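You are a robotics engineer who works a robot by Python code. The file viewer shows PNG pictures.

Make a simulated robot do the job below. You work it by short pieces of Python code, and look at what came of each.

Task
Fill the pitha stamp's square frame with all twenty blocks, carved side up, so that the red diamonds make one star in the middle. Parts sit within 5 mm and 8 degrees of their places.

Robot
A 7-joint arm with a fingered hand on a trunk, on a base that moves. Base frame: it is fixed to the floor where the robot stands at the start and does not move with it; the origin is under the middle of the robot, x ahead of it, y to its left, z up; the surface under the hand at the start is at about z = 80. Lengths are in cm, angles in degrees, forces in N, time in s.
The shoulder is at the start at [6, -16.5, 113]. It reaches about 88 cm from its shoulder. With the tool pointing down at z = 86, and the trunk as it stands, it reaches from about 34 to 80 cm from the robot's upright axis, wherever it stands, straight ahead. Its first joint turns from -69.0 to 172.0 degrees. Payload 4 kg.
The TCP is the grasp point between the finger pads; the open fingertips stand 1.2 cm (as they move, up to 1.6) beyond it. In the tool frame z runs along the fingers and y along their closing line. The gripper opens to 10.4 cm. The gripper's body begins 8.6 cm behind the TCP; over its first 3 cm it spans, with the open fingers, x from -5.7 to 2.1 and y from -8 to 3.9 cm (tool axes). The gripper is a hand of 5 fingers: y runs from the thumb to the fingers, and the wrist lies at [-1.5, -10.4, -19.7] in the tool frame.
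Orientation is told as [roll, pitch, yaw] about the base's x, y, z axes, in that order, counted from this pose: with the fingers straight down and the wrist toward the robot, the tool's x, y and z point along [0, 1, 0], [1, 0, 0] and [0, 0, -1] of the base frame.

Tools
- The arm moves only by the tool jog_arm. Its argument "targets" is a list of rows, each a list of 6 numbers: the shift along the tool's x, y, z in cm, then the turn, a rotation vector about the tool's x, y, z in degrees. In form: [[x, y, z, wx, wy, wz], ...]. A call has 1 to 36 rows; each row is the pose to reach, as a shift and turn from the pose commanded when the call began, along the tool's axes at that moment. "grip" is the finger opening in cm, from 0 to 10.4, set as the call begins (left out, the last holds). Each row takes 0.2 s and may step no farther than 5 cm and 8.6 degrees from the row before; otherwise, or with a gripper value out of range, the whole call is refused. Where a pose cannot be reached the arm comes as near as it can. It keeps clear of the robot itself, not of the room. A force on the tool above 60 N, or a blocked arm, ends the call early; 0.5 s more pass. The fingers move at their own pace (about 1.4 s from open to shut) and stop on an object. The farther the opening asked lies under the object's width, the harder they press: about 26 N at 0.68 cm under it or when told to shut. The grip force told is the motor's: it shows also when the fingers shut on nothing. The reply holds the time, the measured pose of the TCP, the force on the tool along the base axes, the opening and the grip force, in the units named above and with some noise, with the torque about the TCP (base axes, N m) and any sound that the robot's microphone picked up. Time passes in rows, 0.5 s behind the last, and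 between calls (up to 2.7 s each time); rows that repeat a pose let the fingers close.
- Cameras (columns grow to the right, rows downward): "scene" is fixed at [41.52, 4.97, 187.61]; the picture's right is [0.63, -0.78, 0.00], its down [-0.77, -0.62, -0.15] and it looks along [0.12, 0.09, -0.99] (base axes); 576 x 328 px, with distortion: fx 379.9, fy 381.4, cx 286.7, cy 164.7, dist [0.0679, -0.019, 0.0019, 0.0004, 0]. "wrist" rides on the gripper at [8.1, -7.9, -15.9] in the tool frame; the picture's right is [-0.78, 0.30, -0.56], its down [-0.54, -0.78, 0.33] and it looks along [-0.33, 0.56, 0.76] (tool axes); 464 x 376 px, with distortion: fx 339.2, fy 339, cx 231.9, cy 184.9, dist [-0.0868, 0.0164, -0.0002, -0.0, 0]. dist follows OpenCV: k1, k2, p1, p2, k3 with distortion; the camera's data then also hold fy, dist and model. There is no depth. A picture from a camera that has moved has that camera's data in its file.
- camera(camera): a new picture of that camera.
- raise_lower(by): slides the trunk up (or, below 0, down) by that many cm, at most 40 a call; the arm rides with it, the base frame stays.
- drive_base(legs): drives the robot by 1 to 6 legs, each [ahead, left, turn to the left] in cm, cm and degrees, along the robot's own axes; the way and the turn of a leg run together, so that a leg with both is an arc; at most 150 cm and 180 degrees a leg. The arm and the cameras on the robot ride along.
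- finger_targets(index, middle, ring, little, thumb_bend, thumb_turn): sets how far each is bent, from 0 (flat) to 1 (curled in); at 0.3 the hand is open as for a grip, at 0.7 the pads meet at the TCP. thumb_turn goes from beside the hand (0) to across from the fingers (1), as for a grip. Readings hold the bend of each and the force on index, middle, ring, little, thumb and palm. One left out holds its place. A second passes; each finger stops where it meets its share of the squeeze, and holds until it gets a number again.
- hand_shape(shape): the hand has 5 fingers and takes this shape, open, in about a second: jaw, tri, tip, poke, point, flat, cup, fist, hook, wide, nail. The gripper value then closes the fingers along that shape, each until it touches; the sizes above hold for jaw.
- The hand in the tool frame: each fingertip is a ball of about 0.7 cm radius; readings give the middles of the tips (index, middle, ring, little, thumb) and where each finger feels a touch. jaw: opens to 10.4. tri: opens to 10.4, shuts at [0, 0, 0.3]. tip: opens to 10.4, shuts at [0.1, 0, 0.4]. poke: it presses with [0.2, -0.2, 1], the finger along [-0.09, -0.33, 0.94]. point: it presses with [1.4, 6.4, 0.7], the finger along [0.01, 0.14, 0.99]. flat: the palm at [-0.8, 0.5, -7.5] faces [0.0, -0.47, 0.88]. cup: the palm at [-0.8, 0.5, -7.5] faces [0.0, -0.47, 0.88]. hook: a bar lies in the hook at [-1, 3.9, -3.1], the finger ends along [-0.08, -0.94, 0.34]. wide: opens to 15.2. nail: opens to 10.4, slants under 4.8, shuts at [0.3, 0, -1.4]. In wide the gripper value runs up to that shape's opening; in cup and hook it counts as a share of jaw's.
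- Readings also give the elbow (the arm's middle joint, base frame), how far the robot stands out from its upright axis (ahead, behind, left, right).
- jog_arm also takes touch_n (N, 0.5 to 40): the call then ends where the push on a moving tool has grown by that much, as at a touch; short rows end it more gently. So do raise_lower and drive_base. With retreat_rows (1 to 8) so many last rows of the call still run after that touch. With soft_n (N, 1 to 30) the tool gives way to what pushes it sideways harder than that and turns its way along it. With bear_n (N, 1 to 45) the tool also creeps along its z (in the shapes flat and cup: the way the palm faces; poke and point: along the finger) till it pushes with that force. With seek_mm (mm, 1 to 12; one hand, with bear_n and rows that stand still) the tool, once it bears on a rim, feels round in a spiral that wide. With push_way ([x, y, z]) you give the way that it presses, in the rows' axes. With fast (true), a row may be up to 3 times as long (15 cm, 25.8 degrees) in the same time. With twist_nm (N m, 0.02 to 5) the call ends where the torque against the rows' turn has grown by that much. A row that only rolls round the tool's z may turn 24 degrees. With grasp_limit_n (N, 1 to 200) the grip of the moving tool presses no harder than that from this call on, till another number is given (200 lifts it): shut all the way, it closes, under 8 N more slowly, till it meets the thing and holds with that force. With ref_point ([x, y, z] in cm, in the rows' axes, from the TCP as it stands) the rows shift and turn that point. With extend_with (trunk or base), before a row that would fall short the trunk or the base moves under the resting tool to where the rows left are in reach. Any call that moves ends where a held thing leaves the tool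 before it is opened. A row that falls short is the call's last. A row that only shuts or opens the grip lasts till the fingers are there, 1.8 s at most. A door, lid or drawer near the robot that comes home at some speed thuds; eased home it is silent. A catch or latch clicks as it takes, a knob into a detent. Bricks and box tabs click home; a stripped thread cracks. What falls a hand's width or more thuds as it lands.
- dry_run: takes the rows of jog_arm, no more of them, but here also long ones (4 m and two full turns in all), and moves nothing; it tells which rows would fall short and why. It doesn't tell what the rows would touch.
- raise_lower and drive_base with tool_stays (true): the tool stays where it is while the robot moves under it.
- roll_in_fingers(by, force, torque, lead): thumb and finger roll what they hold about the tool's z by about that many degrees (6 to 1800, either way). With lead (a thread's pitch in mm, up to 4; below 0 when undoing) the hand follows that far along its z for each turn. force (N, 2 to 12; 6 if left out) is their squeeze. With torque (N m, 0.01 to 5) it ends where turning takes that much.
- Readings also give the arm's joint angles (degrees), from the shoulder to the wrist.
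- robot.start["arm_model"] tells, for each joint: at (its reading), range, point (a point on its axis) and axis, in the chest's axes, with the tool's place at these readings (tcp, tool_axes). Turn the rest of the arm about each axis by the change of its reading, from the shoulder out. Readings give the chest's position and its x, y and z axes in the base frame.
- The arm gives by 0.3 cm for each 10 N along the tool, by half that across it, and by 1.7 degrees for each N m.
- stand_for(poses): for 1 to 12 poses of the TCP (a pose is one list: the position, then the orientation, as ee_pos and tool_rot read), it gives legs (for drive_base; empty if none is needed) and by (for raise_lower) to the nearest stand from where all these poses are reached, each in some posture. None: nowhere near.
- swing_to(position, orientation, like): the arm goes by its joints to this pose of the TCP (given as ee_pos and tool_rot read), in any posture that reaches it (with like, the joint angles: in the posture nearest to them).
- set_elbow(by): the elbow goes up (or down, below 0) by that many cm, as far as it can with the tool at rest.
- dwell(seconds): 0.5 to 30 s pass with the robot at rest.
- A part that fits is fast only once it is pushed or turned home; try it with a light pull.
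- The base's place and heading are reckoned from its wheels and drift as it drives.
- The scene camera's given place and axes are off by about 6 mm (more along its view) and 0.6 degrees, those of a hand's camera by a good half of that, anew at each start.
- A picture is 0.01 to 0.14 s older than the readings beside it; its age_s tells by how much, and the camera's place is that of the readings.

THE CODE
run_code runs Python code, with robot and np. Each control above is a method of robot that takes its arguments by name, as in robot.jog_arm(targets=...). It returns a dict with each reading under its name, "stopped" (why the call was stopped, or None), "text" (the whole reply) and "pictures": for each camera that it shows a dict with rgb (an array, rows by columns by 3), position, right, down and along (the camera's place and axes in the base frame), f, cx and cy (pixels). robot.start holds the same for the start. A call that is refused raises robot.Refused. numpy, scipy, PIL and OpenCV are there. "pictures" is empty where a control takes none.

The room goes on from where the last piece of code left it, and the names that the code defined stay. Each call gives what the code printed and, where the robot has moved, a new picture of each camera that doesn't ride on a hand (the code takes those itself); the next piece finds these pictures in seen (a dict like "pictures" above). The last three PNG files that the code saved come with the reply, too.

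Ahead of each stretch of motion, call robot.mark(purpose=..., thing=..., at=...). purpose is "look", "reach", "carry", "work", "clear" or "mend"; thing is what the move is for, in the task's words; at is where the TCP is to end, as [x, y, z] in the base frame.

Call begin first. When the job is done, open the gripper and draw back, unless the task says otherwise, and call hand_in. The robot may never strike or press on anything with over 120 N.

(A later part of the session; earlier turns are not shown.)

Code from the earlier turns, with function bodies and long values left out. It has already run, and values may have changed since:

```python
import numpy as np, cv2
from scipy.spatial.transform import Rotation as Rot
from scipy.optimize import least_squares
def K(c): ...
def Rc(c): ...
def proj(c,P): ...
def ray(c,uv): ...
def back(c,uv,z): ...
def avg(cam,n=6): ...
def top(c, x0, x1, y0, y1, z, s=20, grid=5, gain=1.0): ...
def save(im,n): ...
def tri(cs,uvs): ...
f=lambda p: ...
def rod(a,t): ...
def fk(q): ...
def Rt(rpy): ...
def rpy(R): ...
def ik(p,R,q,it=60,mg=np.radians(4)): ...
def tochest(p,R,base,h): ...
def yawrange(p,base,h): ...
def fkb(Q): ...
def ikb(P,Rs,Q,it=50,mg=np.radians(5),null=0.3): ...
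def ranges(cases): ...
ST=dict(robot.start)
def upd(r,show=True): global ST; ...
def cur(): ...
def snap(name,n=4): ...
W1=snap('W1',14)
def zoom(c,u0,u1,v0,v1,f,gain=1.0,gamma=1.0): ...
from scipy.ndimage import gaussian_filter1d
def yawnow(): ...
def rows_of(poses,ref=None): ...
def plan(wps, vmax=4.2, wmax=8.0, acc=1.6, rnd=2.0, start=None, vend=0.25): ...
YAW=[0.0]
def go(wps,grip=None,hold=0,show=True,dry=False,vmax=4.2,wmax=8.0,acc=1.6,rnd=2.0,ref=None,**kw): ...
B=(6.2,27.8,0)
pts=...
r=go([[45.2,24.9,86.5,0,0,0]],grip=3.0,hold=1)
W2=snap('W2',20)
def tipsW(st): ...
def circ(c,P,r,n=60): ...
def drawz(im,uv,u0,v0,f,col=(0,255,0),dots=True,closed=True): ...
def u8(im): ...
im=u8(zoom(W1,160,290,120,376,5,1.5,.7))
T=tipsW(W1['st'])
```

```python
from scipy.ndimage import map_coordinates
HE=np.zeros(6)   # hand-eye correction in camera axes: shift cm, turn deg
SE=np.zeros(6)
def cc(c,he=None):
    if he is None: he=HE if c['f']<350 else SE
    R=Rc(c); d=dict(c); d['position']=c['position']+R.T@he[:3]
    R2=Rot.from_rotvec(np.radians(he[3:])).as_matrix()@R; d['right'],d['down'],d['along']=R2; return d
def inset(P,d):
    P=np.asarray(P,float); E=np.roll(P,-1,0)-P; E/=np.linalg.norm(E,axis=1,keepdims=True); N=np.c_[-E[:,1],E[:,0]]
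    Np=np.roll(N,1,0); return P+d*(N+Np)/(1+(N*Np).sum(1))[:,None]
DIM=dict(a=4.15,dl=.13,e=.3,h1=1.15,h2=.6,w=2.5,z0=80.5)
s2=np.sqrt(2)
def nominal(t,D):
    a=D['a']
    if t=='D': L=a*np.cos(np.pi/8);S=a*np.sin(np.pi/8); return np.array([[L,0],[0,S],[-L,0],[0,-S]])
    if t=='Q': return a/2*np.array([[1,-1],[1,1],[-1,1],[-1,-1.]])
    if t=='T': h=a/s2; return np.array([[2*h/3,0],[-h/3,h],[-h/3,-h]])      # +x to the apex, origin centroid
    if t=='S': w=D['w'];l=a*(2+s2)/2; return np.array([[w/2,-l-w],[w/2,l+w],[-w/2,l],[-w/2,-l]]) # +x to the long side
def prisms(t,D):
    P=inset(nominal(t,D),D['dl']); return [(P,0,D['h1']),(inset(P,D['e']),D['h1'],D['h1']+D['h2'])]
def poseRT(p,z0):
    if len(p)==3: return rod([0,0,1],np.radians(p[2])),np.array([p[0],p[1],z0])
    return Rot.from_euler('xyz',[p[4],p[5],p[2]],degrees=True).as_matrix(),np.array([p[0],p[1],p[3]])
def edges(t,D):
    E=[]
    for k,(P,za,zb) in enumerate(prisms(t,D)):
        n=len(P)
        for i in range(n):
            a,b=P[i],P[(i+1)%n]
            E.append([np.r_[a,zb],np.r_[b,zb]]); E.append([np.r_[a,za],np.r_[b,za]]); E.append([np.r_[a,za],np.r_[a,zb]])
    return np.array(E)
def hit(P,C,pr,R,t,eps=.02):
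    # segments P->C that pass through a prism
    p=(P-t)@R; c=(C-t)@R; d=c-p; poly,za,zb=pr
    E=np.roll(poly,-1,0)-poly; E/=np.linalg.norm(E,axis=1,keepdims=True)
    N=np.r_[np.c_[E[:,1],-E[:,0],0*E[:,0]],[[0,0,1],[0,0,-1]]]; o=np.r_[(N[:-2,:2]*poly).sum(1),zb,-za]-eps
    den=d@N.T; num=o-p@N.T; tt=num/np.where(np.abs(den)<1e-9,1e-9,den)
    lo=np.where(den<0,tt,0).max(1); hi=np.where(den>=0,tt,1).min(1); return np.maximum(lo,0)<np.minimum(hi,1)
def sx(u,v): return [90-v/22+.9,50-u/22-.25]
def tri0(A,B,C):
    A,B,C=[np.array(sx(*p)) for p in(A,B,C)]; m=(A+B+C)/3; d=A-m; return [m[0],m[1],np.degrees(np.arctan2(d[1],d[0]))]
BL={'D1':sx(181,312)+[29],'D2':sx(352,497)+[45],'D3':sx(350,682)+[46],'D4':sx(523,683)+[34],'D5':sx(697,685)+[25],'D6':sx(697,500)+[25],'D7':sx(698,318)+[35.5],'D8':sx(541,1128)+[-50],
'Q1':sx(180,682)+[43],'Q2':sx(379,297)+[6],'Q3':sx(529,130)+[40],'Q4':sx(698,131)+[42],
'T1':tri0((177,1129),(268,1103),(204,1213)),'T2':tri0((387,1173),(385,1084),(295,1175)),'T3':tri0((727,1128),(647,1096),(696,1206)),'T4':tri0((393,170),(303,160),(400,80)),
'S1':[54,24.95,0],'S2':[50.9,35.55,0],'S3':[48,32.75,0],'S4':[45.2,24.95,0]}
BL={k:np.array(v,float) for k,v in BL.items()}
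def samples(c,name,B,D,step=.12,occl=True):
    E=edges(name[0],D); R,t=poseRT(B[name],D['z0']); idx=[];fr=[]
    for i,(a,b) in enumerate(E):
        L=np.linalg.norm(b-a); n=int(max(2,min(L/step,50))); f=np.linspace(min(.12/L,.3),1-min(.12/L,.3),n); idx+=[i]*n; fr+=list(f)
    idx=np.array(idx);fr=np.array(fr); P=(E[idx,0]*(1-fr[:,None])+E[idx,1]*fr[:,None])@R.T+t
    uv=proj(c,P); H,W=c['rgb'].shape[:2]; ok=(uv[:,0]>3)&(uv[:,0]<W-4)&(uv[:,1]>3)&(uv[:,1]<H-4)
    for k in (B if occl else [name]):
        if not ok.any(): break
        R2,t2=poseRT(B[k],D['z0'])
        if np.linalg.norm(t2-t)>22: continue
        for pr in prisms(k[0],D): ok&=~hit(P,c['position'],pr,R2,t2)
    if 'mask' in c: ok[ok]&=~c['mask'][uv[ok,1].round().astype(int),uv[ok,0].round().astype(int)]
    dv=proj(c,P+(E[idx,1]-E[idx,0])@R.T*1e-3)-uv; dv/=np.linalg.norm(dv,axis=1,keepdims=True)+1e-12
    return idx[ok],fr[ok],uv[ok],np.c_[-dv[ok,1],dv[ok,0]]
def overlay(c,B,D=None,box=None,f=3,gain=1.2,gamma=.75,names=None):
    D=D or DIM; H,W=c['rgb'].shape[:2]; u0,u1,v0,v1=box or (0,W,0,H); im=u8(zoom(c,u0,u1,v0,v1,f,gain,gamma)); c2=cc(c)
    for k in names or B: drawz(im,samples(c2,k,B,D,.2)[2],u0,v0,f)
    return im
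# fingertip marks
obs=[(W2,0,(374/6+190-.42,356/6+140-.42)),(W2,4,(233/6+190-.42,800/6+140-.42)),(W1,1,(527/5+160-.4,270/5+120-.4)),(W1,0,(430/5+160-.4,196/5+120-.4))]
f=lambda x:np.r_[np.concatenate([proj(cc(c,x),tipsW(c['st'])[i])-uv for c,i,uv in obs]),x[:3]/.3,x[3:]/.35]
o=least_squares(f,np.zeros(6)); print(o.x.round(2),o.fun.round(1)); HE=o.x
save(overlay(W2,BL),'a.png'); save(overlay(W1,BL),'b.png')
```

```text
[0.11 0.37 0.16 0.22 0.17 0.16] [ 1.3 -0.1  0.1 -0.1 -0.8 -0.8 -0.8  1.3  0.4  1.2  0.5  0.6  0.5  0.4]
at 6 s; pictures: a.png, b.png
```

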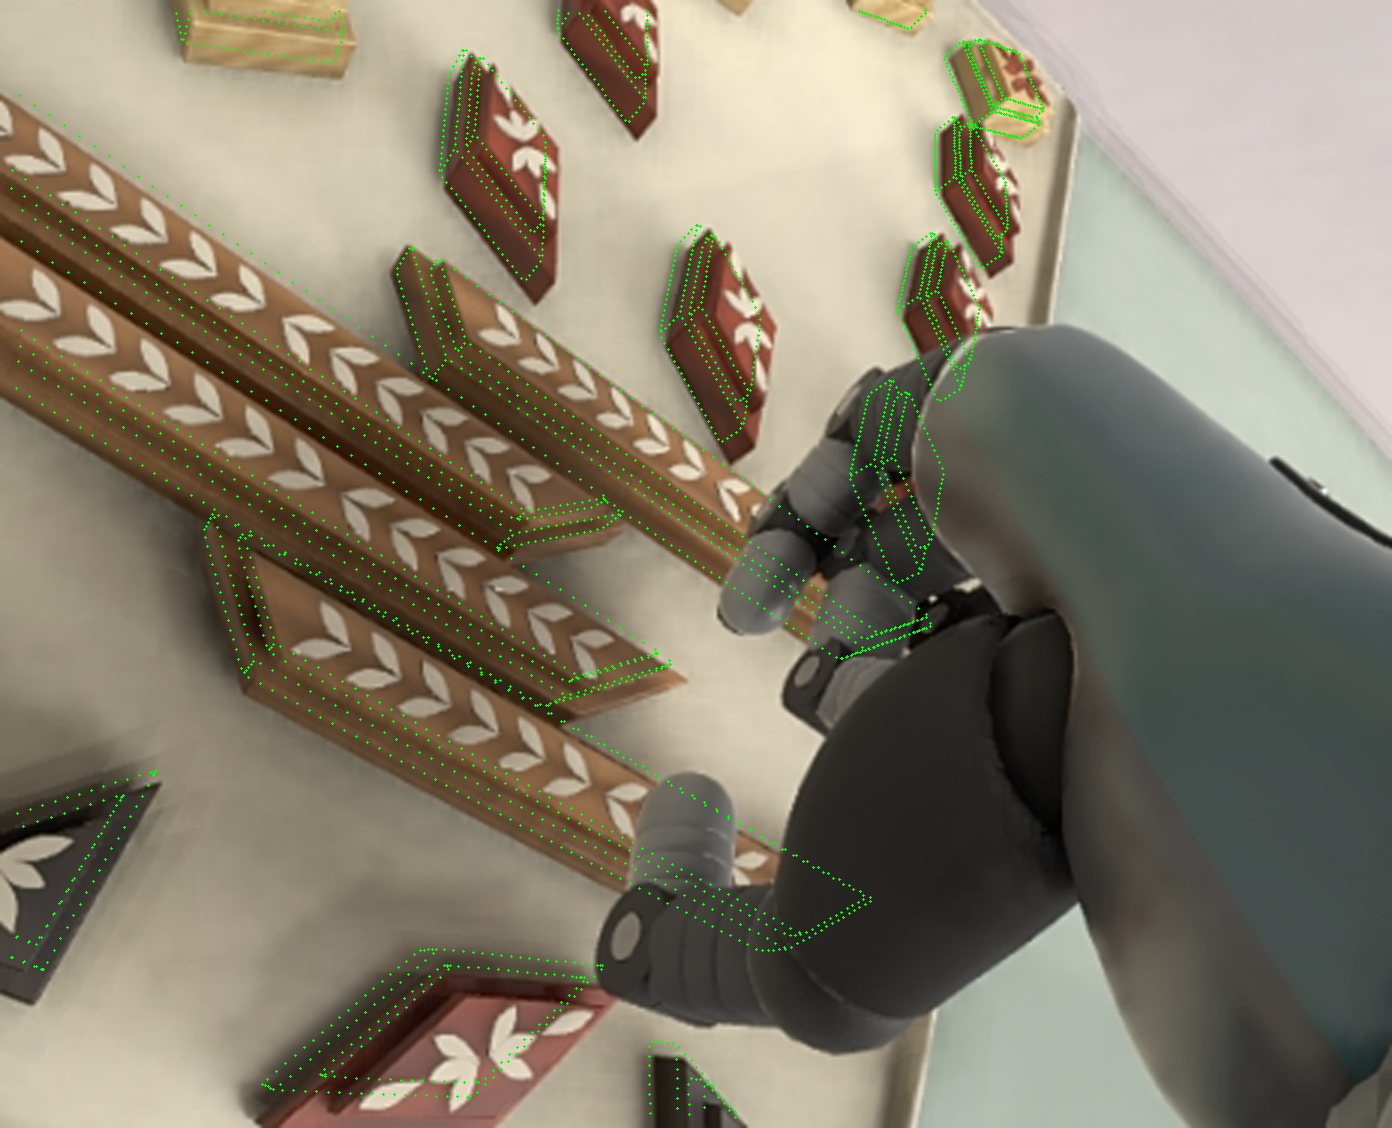

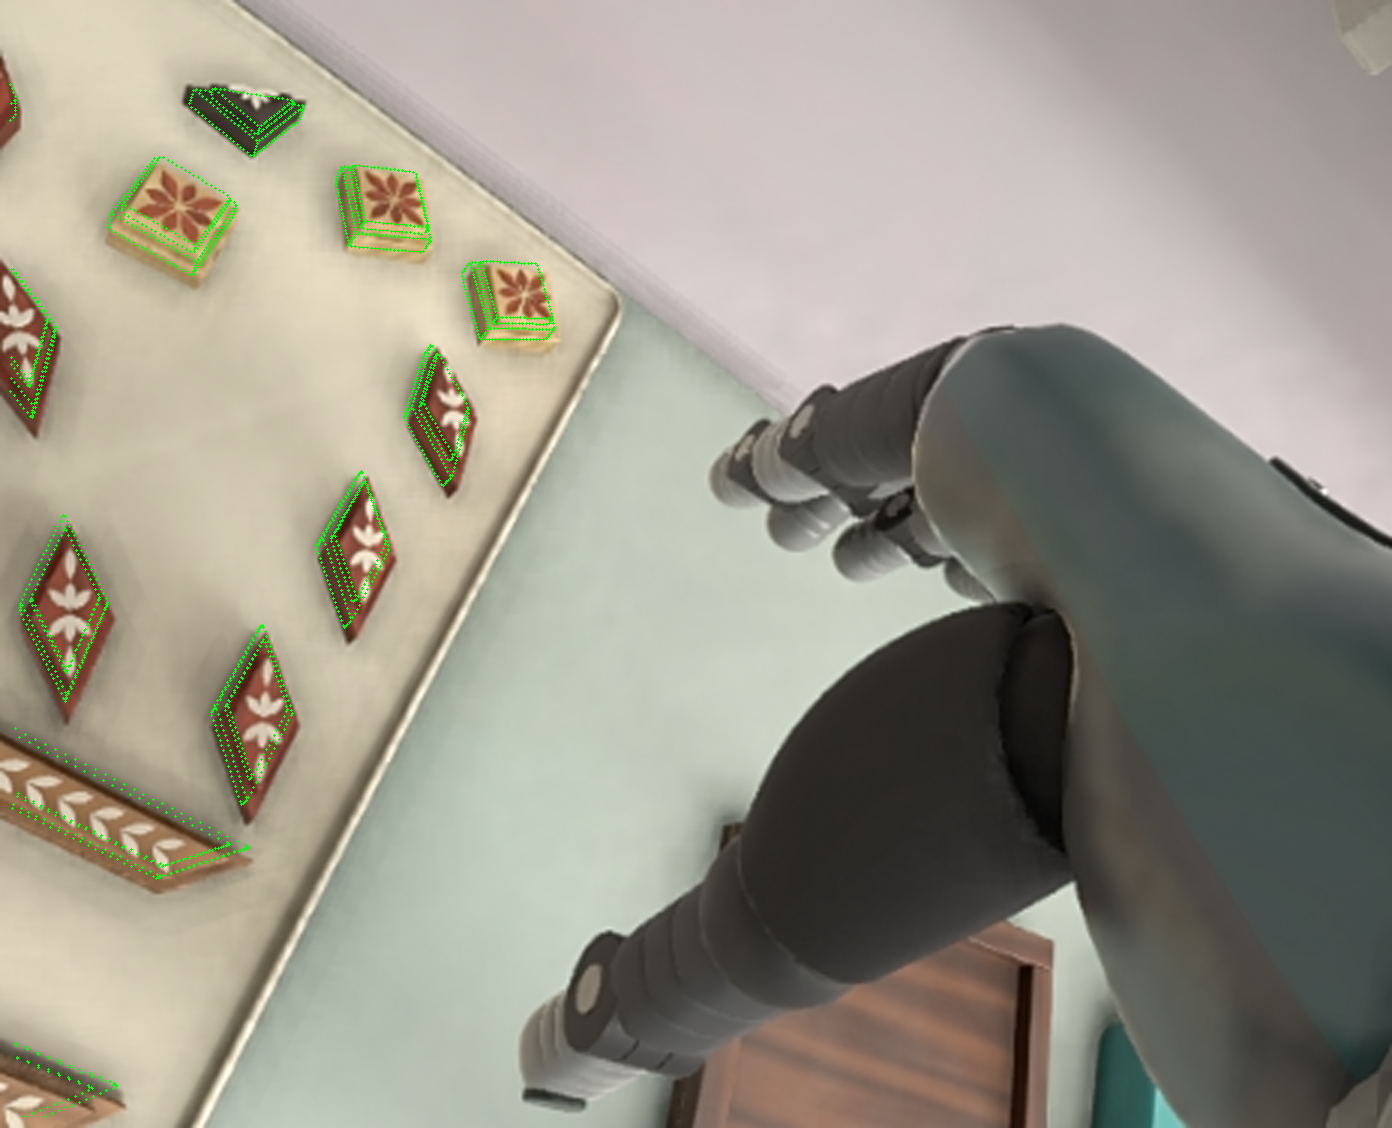

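```python
def px(X,Y,u0,v0,f): return np.array([(X+.5)/f-.5+u0,(Y+.5)/f-.5+v0])
# level: 0 bottom,1 base top,2 plateau bottom,3 plateau top
CO=[]
for n,v,l,X,Y in [('D3',0,1,297,141),('D3',0,0,251,217),('D3',0,3,355,171),('D3',1,0,226,497),('D3',1,1,277,422),('D3',1,2,315,418),('D3',1,3,340,380),('D3',2,0,470,813),('D3',2,1,522,752),('D3',2,2,498,654),('D3',3,3,531,397),
 ('D4',0,1,933,607),('D4',0,0,874,676),('D4',0,3,984,646),('D4',1,0,817,927),('D4',1,1,878,868),('D4',2,0,990,1240),('D4',2,1,1053,1192),('D4',3,3,1112,874),
 ('S1',1,1,128,653),('S1',1,0,82,724),('S1',1,3,221,695),('S1',2,1,227,965),('S1',2,3,292,905)]: CO.append((W2,n,v,l,px(X,Y,120,0,8)))
for n,v,l,X,Y in [('D4',0,1,184,198),('D4',3,1,308,452),('D4',2,0,178,738),('D4',1,0,55,452),('D5',0,1,709,483),('D5',3,1,801,735),('D5',2,0,659,1002),('D5',1,0,565,739),('S1',0,1,675,1099),('S1',0,3,612,1093),('S1',3,3,450,1142)]: CO.append((W1,n,v,l,px(X,Y,0,150,8)))
for n,v,l,X,Y in [('S4',0,1,338,1112),('S4',0,3,250,1118)]: CO.append((W1,n,v,l,px(X,Y,0,230,8)))
for n,v,l,X,Y in [('S3',0,1,642,634),('S3',3,0,524,678),('S4',2,0,228,647),('S4',1,1,197,488),('S4',1,3,232,513),('T2',2,1,151,730),('T2',0,1,31,938)]: CO.append((W2,n,v,l,px(X,Y,0,0,2.8)))
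def corner(n,v,l,B,D):
    P,za,zb=prisms(n[0],D)[l//2]; R,t=poseRT(B[n],D['z0']); return R@np.r_[P[v],(za,zb)[l%2]]+t
names=['D3','D4','D5','S1','S3','S4','T2']; DK=list(DIM)
def unp(x):
    D=dict(zip(DK,x[6:13])); B=dict(BL)
    for i,n in enumerate(names): B[n]=x[13+3*i:16+3*i]
    return x[:6],D,B
def f(x):
    he,D,B=unp(x)
    return np.r_[np.concatenate([(proj(cc(c,he),corner(n,v,l,B,D))-uv)/.6 for c,n,v,l,uv in CO]),np.concatenate([proj(cc(c,he),tipsW(c['st'])[i])-uv for c,i,uv in obs]),he[:3]/.3,he[3:]/.35,B['S3'][2],B['S4'][2]]
x0=np.r_[HE,[DIM[k] for k in DK],np.concatenate([BL[n] for n in names])]
o=least_squares(f,x0,loss='soft_l1'); he,D,B=unp(o.x); print(he.round(2),{k:round(v,2) for k,v in D.items()},{n:B[n].round(2) for n in names}); print(o.fun.round(1))
sh=np.mean([B[n]-BL[n] for n in names],0); print(sh)
HE=he; DIM=D
for n in BL: BL[n]=B[n] if n in names else BL[n]+[sh[0],sh[1],0]
save(overlay(W2,BL),'a.png'); save(overlay(W1,BL),'b.png')
```

```text
[ 0.08  0.45  0.16 -0.05  0.05 -0.14] {'a': np.float64(4.21), 'dl': np.float64(0.06), 'e': np.float64(0.38), 'h1': np.float64(1.24), 'h2': np.float64(0.72), 'w': np.float64(2.41), 'z0': np.float64(80.75)} {'D3': array([59.58, 33.39, 45.65]), 'D4': array([59.51, 25.55, 32.6 ]), 'D5': array([59.49, 17.73, 25.96]), 'S1': array([53.73, 24.82, -0.22]), 'S3': array([47.66, 32.45,  0.33]), 'S4': array([44.9 , 24.67,  0.22]), 'T2': array([  38.6 ,   30.86, -223.54])}
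[ 0.4 -0.6  0.8  0.1  0.  -0.7  0.4  0.6 -0.6  0.5 -0.9  1.7 -0.1  0.2
  0.2 -0.5  0.6 -1.3 -1.1  1.1  0.1 -0.5  0.   0.6  0.1 -1.4  0.1  0.4
  0.1 -0.6  0.1 -0.  -0.3  0.2  0.5  0.5 -0.5 -0.  -0.2 -0.1  0.3  0.5
  0.2  0.2  0.2 -0.5 -0.1  0.1  0.4 -0.4 -0.3 -0.5  0.  -0.3 -0.2  4.9
  0.  -0.1 -0.   0.  -0.  -0.1  0.   0.2  0.3 -0.1 -0.2 -0.8 -0.9  0.4
 -0.1 -0.3  0.8  0.6  2.2 -0.1 -1.3  0.  -1.2 -0.8 -0.2  0.1  0.8  0.5
 -0.1  0.3  0.1 -0.2  1.3 -0.1  0.5 -0.  -1.1 -0.6 -1.2  1.6  0.3  1.5
  0.5 -0.1  0.1 -0.4  0.3  0.2]
[ -0.30599402  -0.66333002 -13.03067407]
at 6 s; pictures: a.png, b.png
```

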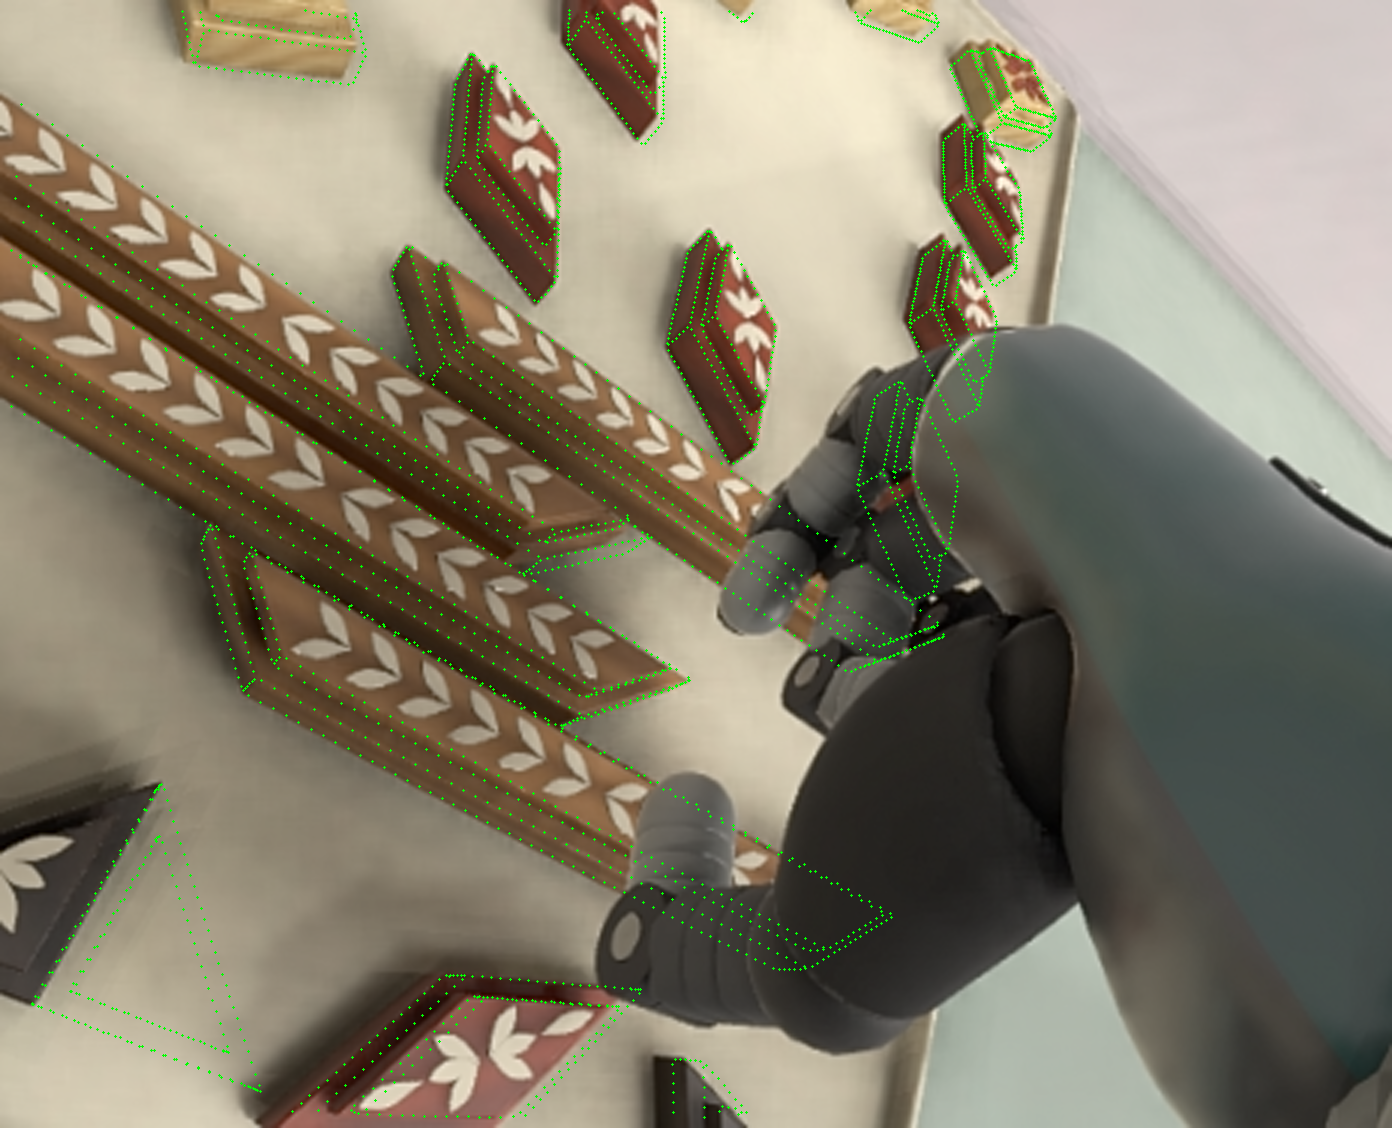

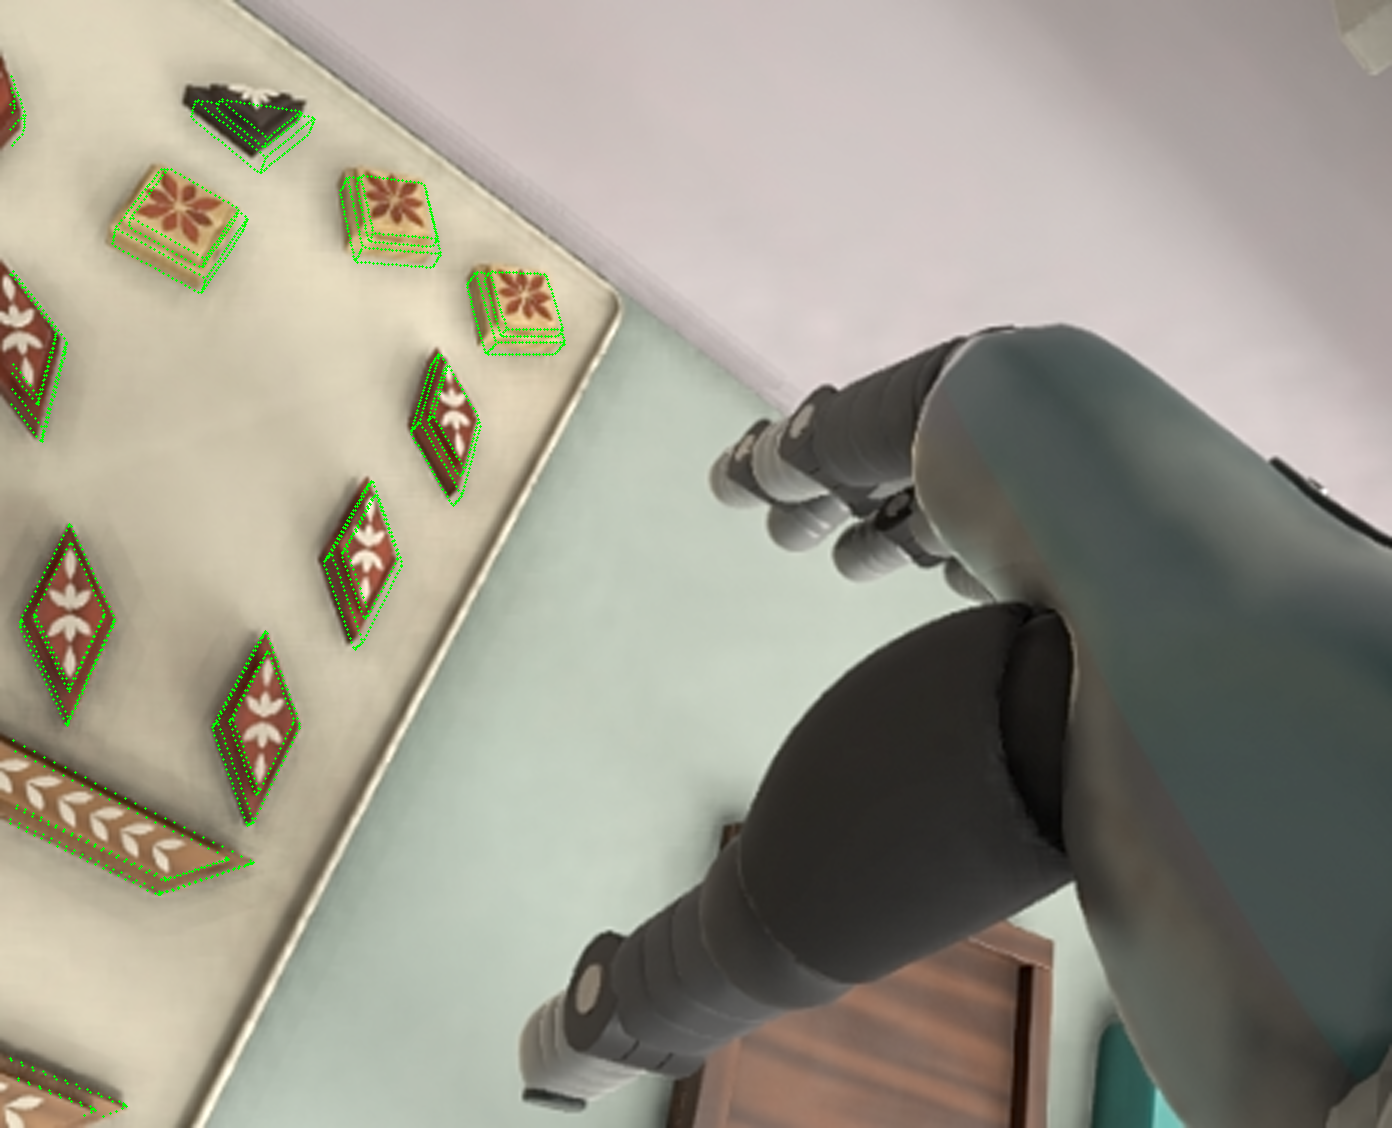

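```python
BL['T2']=np.array([38.5,33.3,-133.]); BL['T4']+=[.7,.3,0]
for n in('Q1','Q2','Q3','Q4','D1','D2','D6','D7','S2','D8','T1','T3'): BL[n]+=[.1,.3,0]
def polymask(polys,f,shape=(376,464),dil=3):
    m=np.zeros(shape,np.uint8)
    for p in polys: cv2.fillPoly(m,[np.round(np.array(p)/f).astype(np.int32)],1)
    return cv2.dilate(m,np.ones((2*dil+1,2*dil+1),np.uint8))>0
W2['mask']=polymask([[(715,620),(740,510),(820,420),(870,365),(1000,320),(1070,320),(1392,530),(1392,1128),(900,1128),(800,1050),(630,1010),(592,960),(628,880),(640,790),(690,768),(735,800),(738,880),(775,885),(800,780),(825,735),(780,700),(810,640),(780,620),(750,640)]],3)
W1['mask']=polymask([[(705,480),(760,415),(1000,320),(1070,320),(1392,530),(1392,1128),(1130,1128),(1070,880),(850,990),(580,1115),(515,1105),(520,1020),(740,840),(800,700),(950,610),(830,580),(770,545)]],3)
def prep(c):
    if 'ff' not in c: c['ff']=[np.asarray(c['rgb'][...,k],np.float32) for k in range(3)]
    return c['ff']
def findedge(c,uv,nr,R,thr=2.0):
    s=np.arange(-R-1,R+1.01,.25); tg=np.c_[nr[:,1],-nr[:,0]]; pr=0
    for o in(-.8,0,.8):
        Q=uv[:,None]+nr[:,None]*s[None,:,None]+tg[:,None]*o
        pr=pr+cv2.remap(np.asarray(c['rgb'],np.float32),Q[...,0].astype(np.float32),Q[...,1].astype(np.float32),cv2.INTER_CUBIC)/3
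    g=np.linalg.norm(pr[:,4:]-pr[:,:-4],axis=2)/np.sqrt(3); s=s[2:-2]
    pk=(g[:,1:-1]>=g[:,:-2])&(g[:,1:-1]>g[:,2:]); sc=np.where(pk,np.sqrt(g[:,1:-1])*np.exp(-.5*(s[1:-1]/(R*.7))**2),0)
    j=sc.argmax(1)+1; i=np.arange(len(uv)); a,b,d=g[i,j-1],g[i,j],g[i,j+1]
    off=s[j]+.25*np.clip(.5*(a-d)/(a-2*b+d-1e-9),-1,1); ok=(sc.max(1)>0)&(b>thr)
    return off,np.where(ok,np.clip(b/18,0,1),0)
def measure(c,n,B,D,R,he=None):
    idx,fr,uv,nr=samples(cc(c,he),n,B,D,step=.12 if c['f']<350 else .3)
    if len(uv)<4: return None
    off,w=findedge(c,uv,nr,R)
    # drop samples that lie close to another parallel edge of the block
    d=np.linalg.norm(uv[:,None]-uv[None],axis=2); near=((d<2.2)&(idx[:,None]!=idx[None])&(np.abs(nr@nr.T)>.9)).any(1); w=w*np.where(near,.3,1)
    k=w>0
    return dict(c=c,n=n,idx=idx[k],fr=fr[k],uv=(uv+nr*off[:,None])[k],nr=nr[k],w=w[k])
def resid(m,B,D,cam):
    E=edges(m['n'][0],D); R,t=poseRT(B[m['n']],D['z0']); fr=m['fr'][:,None]
    P=(E[m['idx'],0]*(1-fr)+E[m['idx'],1]*fr)@R.T+t
    return ((proj(cam,P)-m['uv'])*m['nr']).sum(1)*m['w']
def fit1(cs,n,B,Rs=(5,3,2,1.5),prior=(2,2,10)):
    B=dict(B); p0=B[n].copy()
    for R in Rs:
        ms=[m for m in (measure(c,n,B,DIM,R) for c in cs) if m and len(m['w'])>3]
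        if not ms: return p0,None
        cams=[cc(m['c']) for m in ms]
        o=least_squares(lambda x:np.r_[np.concatenate([resid(m,{n:x},DIM,k) for m,k in zip(ms,cams)]),(x-p0)/prior*.3],B[n],loss='cauchy',f_scale=R/4); B[n]=o.x
    return B[n],(len(o.fun),np.median(np.abs(o.fun)).round(2))
for n in BL:
    if n in('T1','Q1','D1','T3'): continue
    BL[n],q=fit1([W1,W2],n,BL); print(n,BL[n].round(2),q)
names=['D2','D3','D4','D5','D6','D7','D8','S1','S2','S3','S4','T2','T4','Q2','Q3','Q4']
for R in(2,1.5,1.5):
    ms=[m for m in (measure(c,n,BL,DIM,R) for c in(W1,W2) for n in names) if m]
    def f(x):
        he,D,B=unp(x); cams={id(c):cc(c,he) for c in(W1,W2)}
        return np.r_[np.concatenate([resid(m,B,D,cams[id(m['c'])]) for m in ms]),np.concatenate([proj(cc(c,he),tipsW(c['st'])[i])-uv for c,i,uv in obs])*.5,he[:3]/.3,he[3:]/.35]
    o=least_squares(f,np.r_[HE,[DIM[k] for k in DK],np.concatenate([BL[n] for n in names])],loss='soft_l1',f_scale=.4,max_nfev=12); HE,DIM,BL=unp(o.x)
    print(HE.round(2),{k:round(float(v),3) for k,v in DIM.items()},np.median(np.abs(o.fun)))
save(overlay(W2,BL,box=(0,340,0,376),f=4),'a.png'); save(overlay(W1,BL,box=(0,220,0,376),f=4),'b.png')
```

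```text
D2 [67.96 33.33 45.11] (422, np.float64(0.16))
D3 [59.51 33.4  45.73] (350, np.float64(0.17))
D4 [59.52 25.56 33.  ] (723, np.float64(0.13))
D5 [59.44 17.74 25.38] (386, np.float64(0.1))
D6 [67.91 17.71 24.65] (589, np.float64(0.12))
D7 [76.36 17.65 35.23] (689, np.float64(0.15))
D8 [ 39.2   24.88 -49.54] (286, np.float64(0.11))
Q2 [76.96 32.18  9.17] (390, np.float64(0.12))
Q3 [84.76 25.43 35.  ] (440, np.float64(0.14))
Q4 [84.81 17.61 35.51] (705, np.float64(0.18))
T2 [  38.53   33.16 -133.05] (102, np.float64(0.08))
T4 [  84.85   33.26 -139.34] (309, np.float64(0.09))
S1 [53.75 24.86 -0.23] (479, np.float64(0.11))
S2 [50.7  35.45 -0.98] (294, np.float64(0.19))
S3 [47.66 32.5  -0.2 ] (368, np.float64(0.13))
S4 [44.86 24.61  0.16] (351, np.float64(0.14))
[ 0.12  0.39  0.05  0.06  0.18 -0.14] {'a': 4.197, 'dl': 0.055, 'e': 0.393, 'h1': 1.31, 'h2': 0.709, 'w': 2.418, 'z0': 80.817} 0.11884904400598578
[ 0.12  0.38  0.05  0.08  0.2  -0.15] {'a': 4.195, 'dl': 0.054, 'e': 0.392, 'h1': 1.322, 'h2': 0.711, 'w': 2.42, 'z0': 80.818} 0.1086463709164543
[ 0.12  0.38  0.05  0.09  0.2  -0.16] {'a': 4.194, 'dl': 0.054, 'e': 0.392, 'h1': 1.326, 'h2': 0.712, 'w': 2.422, 'z0': 80.818} 0.1065062392305404
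at 6 s; pictures: a.png, b.png
```

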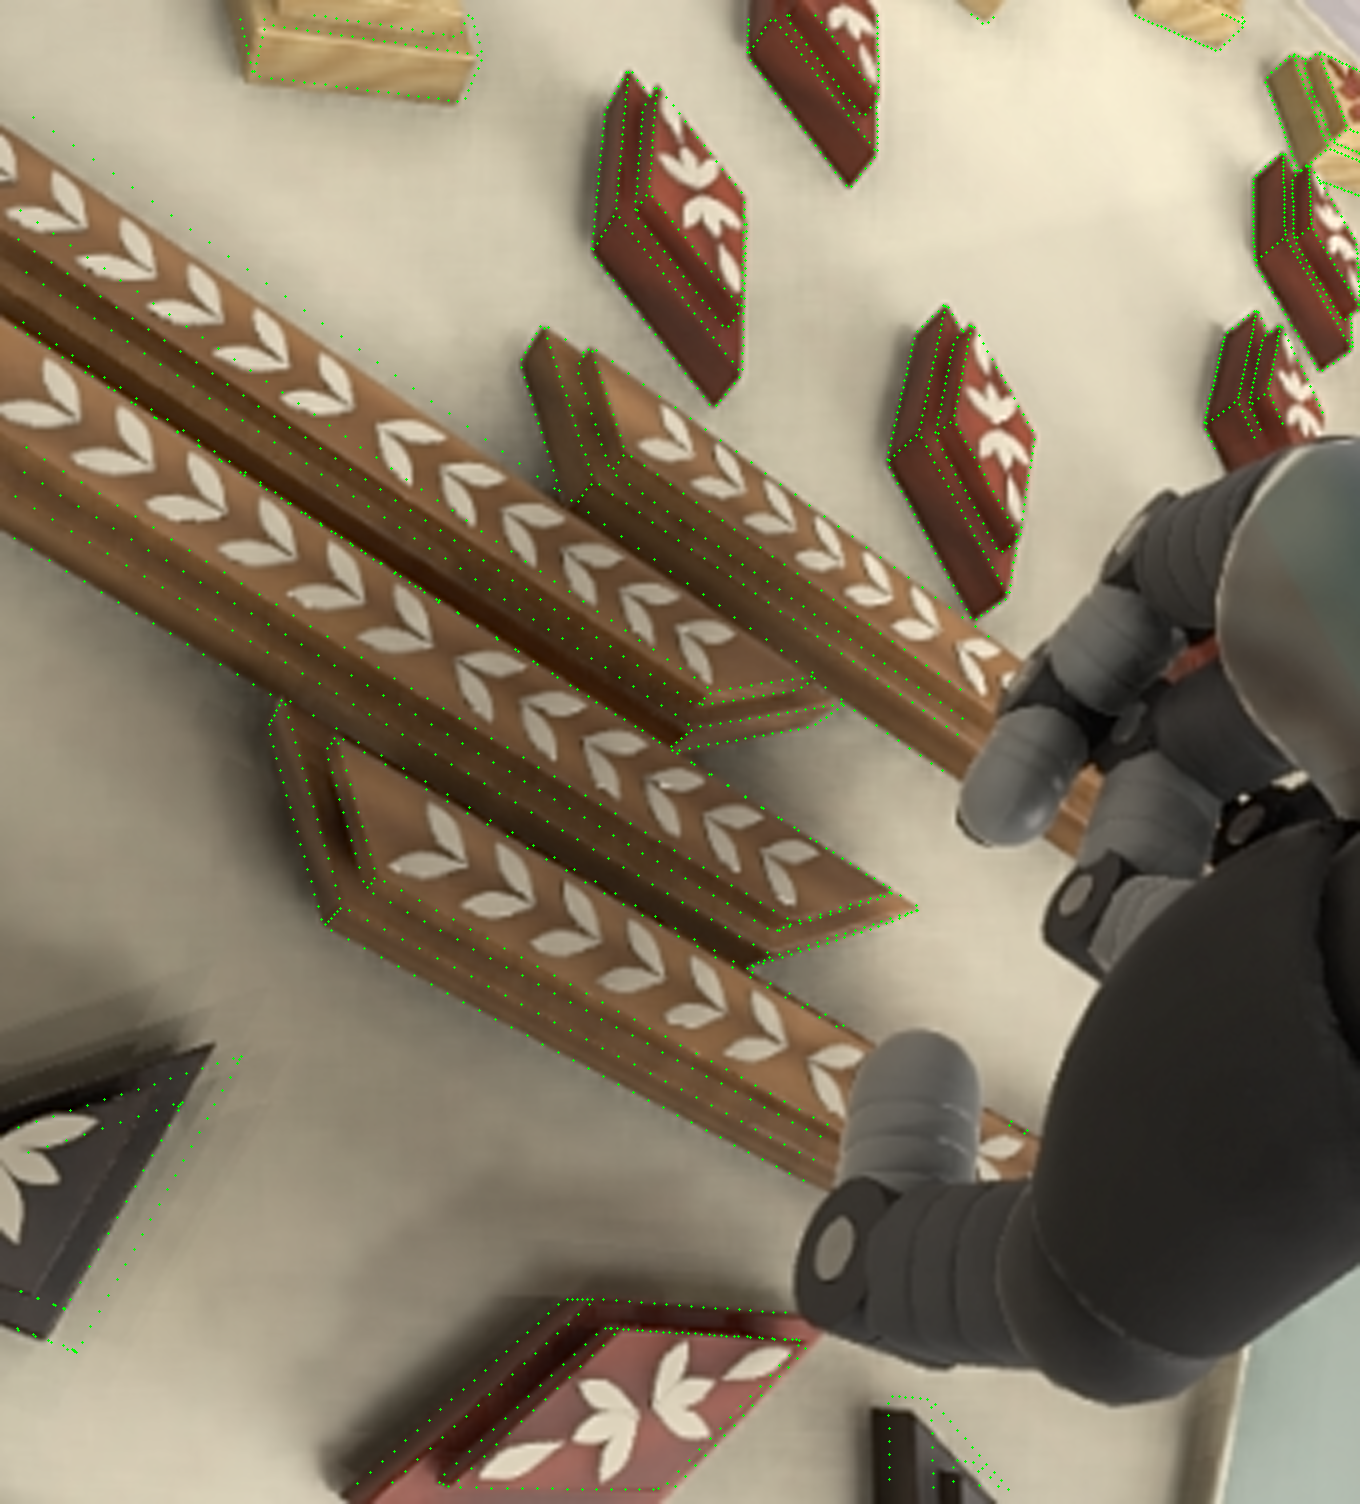

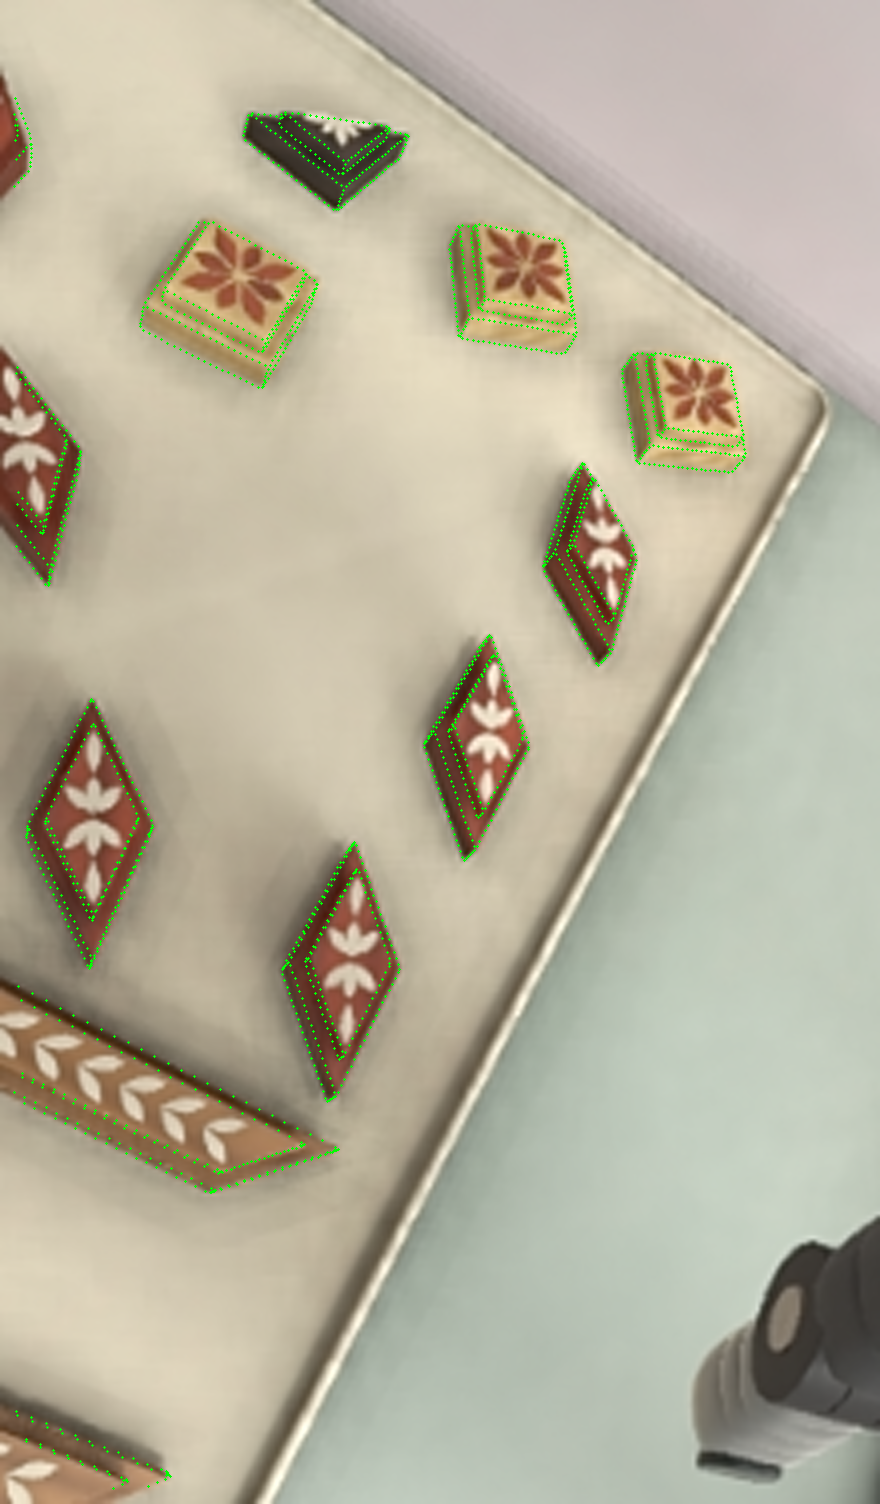

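```python
def rectblock(c,pose,t,hx,hy,s=60,dz=0.04,D=None):
    D=D or DIM; R,tt=poseRT(pose,D['z0']); X=np.arange(-hx*s,hx*s+1)/s; Y=np.arange(-hy*s,hy*s+1)/s
    P=np.stack([X[None]+0*Y[:,None],Y[:,None]+0*X[None],np.full((len(Y),len(X)),D['h1']+D['h2']+dz)],-1)@R.T+tt
    uv=proj(cc(c),P).astype(np.float32); return cv2.remap(np.asarray(c['rgb'],np.float32),uv[...,0],uv[...,1],cv2.INTER_CUBIC)
def gridim(im,s,hx,hy):
    im=u8(im*1.3)
    for x in np.arange(-int(hx),hx,.5):
        for y in np.arange(-int(hy),hy,.5): cv2.circle(im,(int((x+hx)*s),int((y+hy)*s)),2 if(x==0 and y==0) else 1,(0,255,0),-1)
    return im
a=gridim(rectblock(W2,BL['D8'],'D',4,2,150),150,4,2); b=gridim(rectblock(W1,BL['D4'],'D',4,2,150),150,4,2)
save(np.r_[a,b],'a.png')
a=gridim(rectblock(W2,BL['S3'],'S',1.5,9,120),120,1.5,9); b=gridim(rectblock(W2,BL['S4'],'S',1.5,9,120),120,1.5,9)
save(np.c_[a.transpose(2,0,1),b.transpose(2,0,1)].transpose(2,1,0)[:,700:],'b.png')
BL['T2'],q=fit1([W2],'T2',{**BL,'T2':BL['T2']+[0,.35,0]}); print(BL['T2'],q)
a=gridim(rectblock(W1,BL['Q2'],'Q',2.5,2.5,100),100,2.5,2.5); b=gridim(rectblock(W2,BL['T2'],'T',2.5,2.5,100),100,2.5,2.5); c_=gridim(rectblock(W1,BL['T4'],'T',2.5,2.5,100),100,2.5,2.5)
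save(np.concatenate([a,b,c_],1),'c.png')
```

```text
[  38.4355426    33.599725   -133.24381007] (144, np.float64(0.07))
at 6 s; pictures: a.png, b.png, c.png
```

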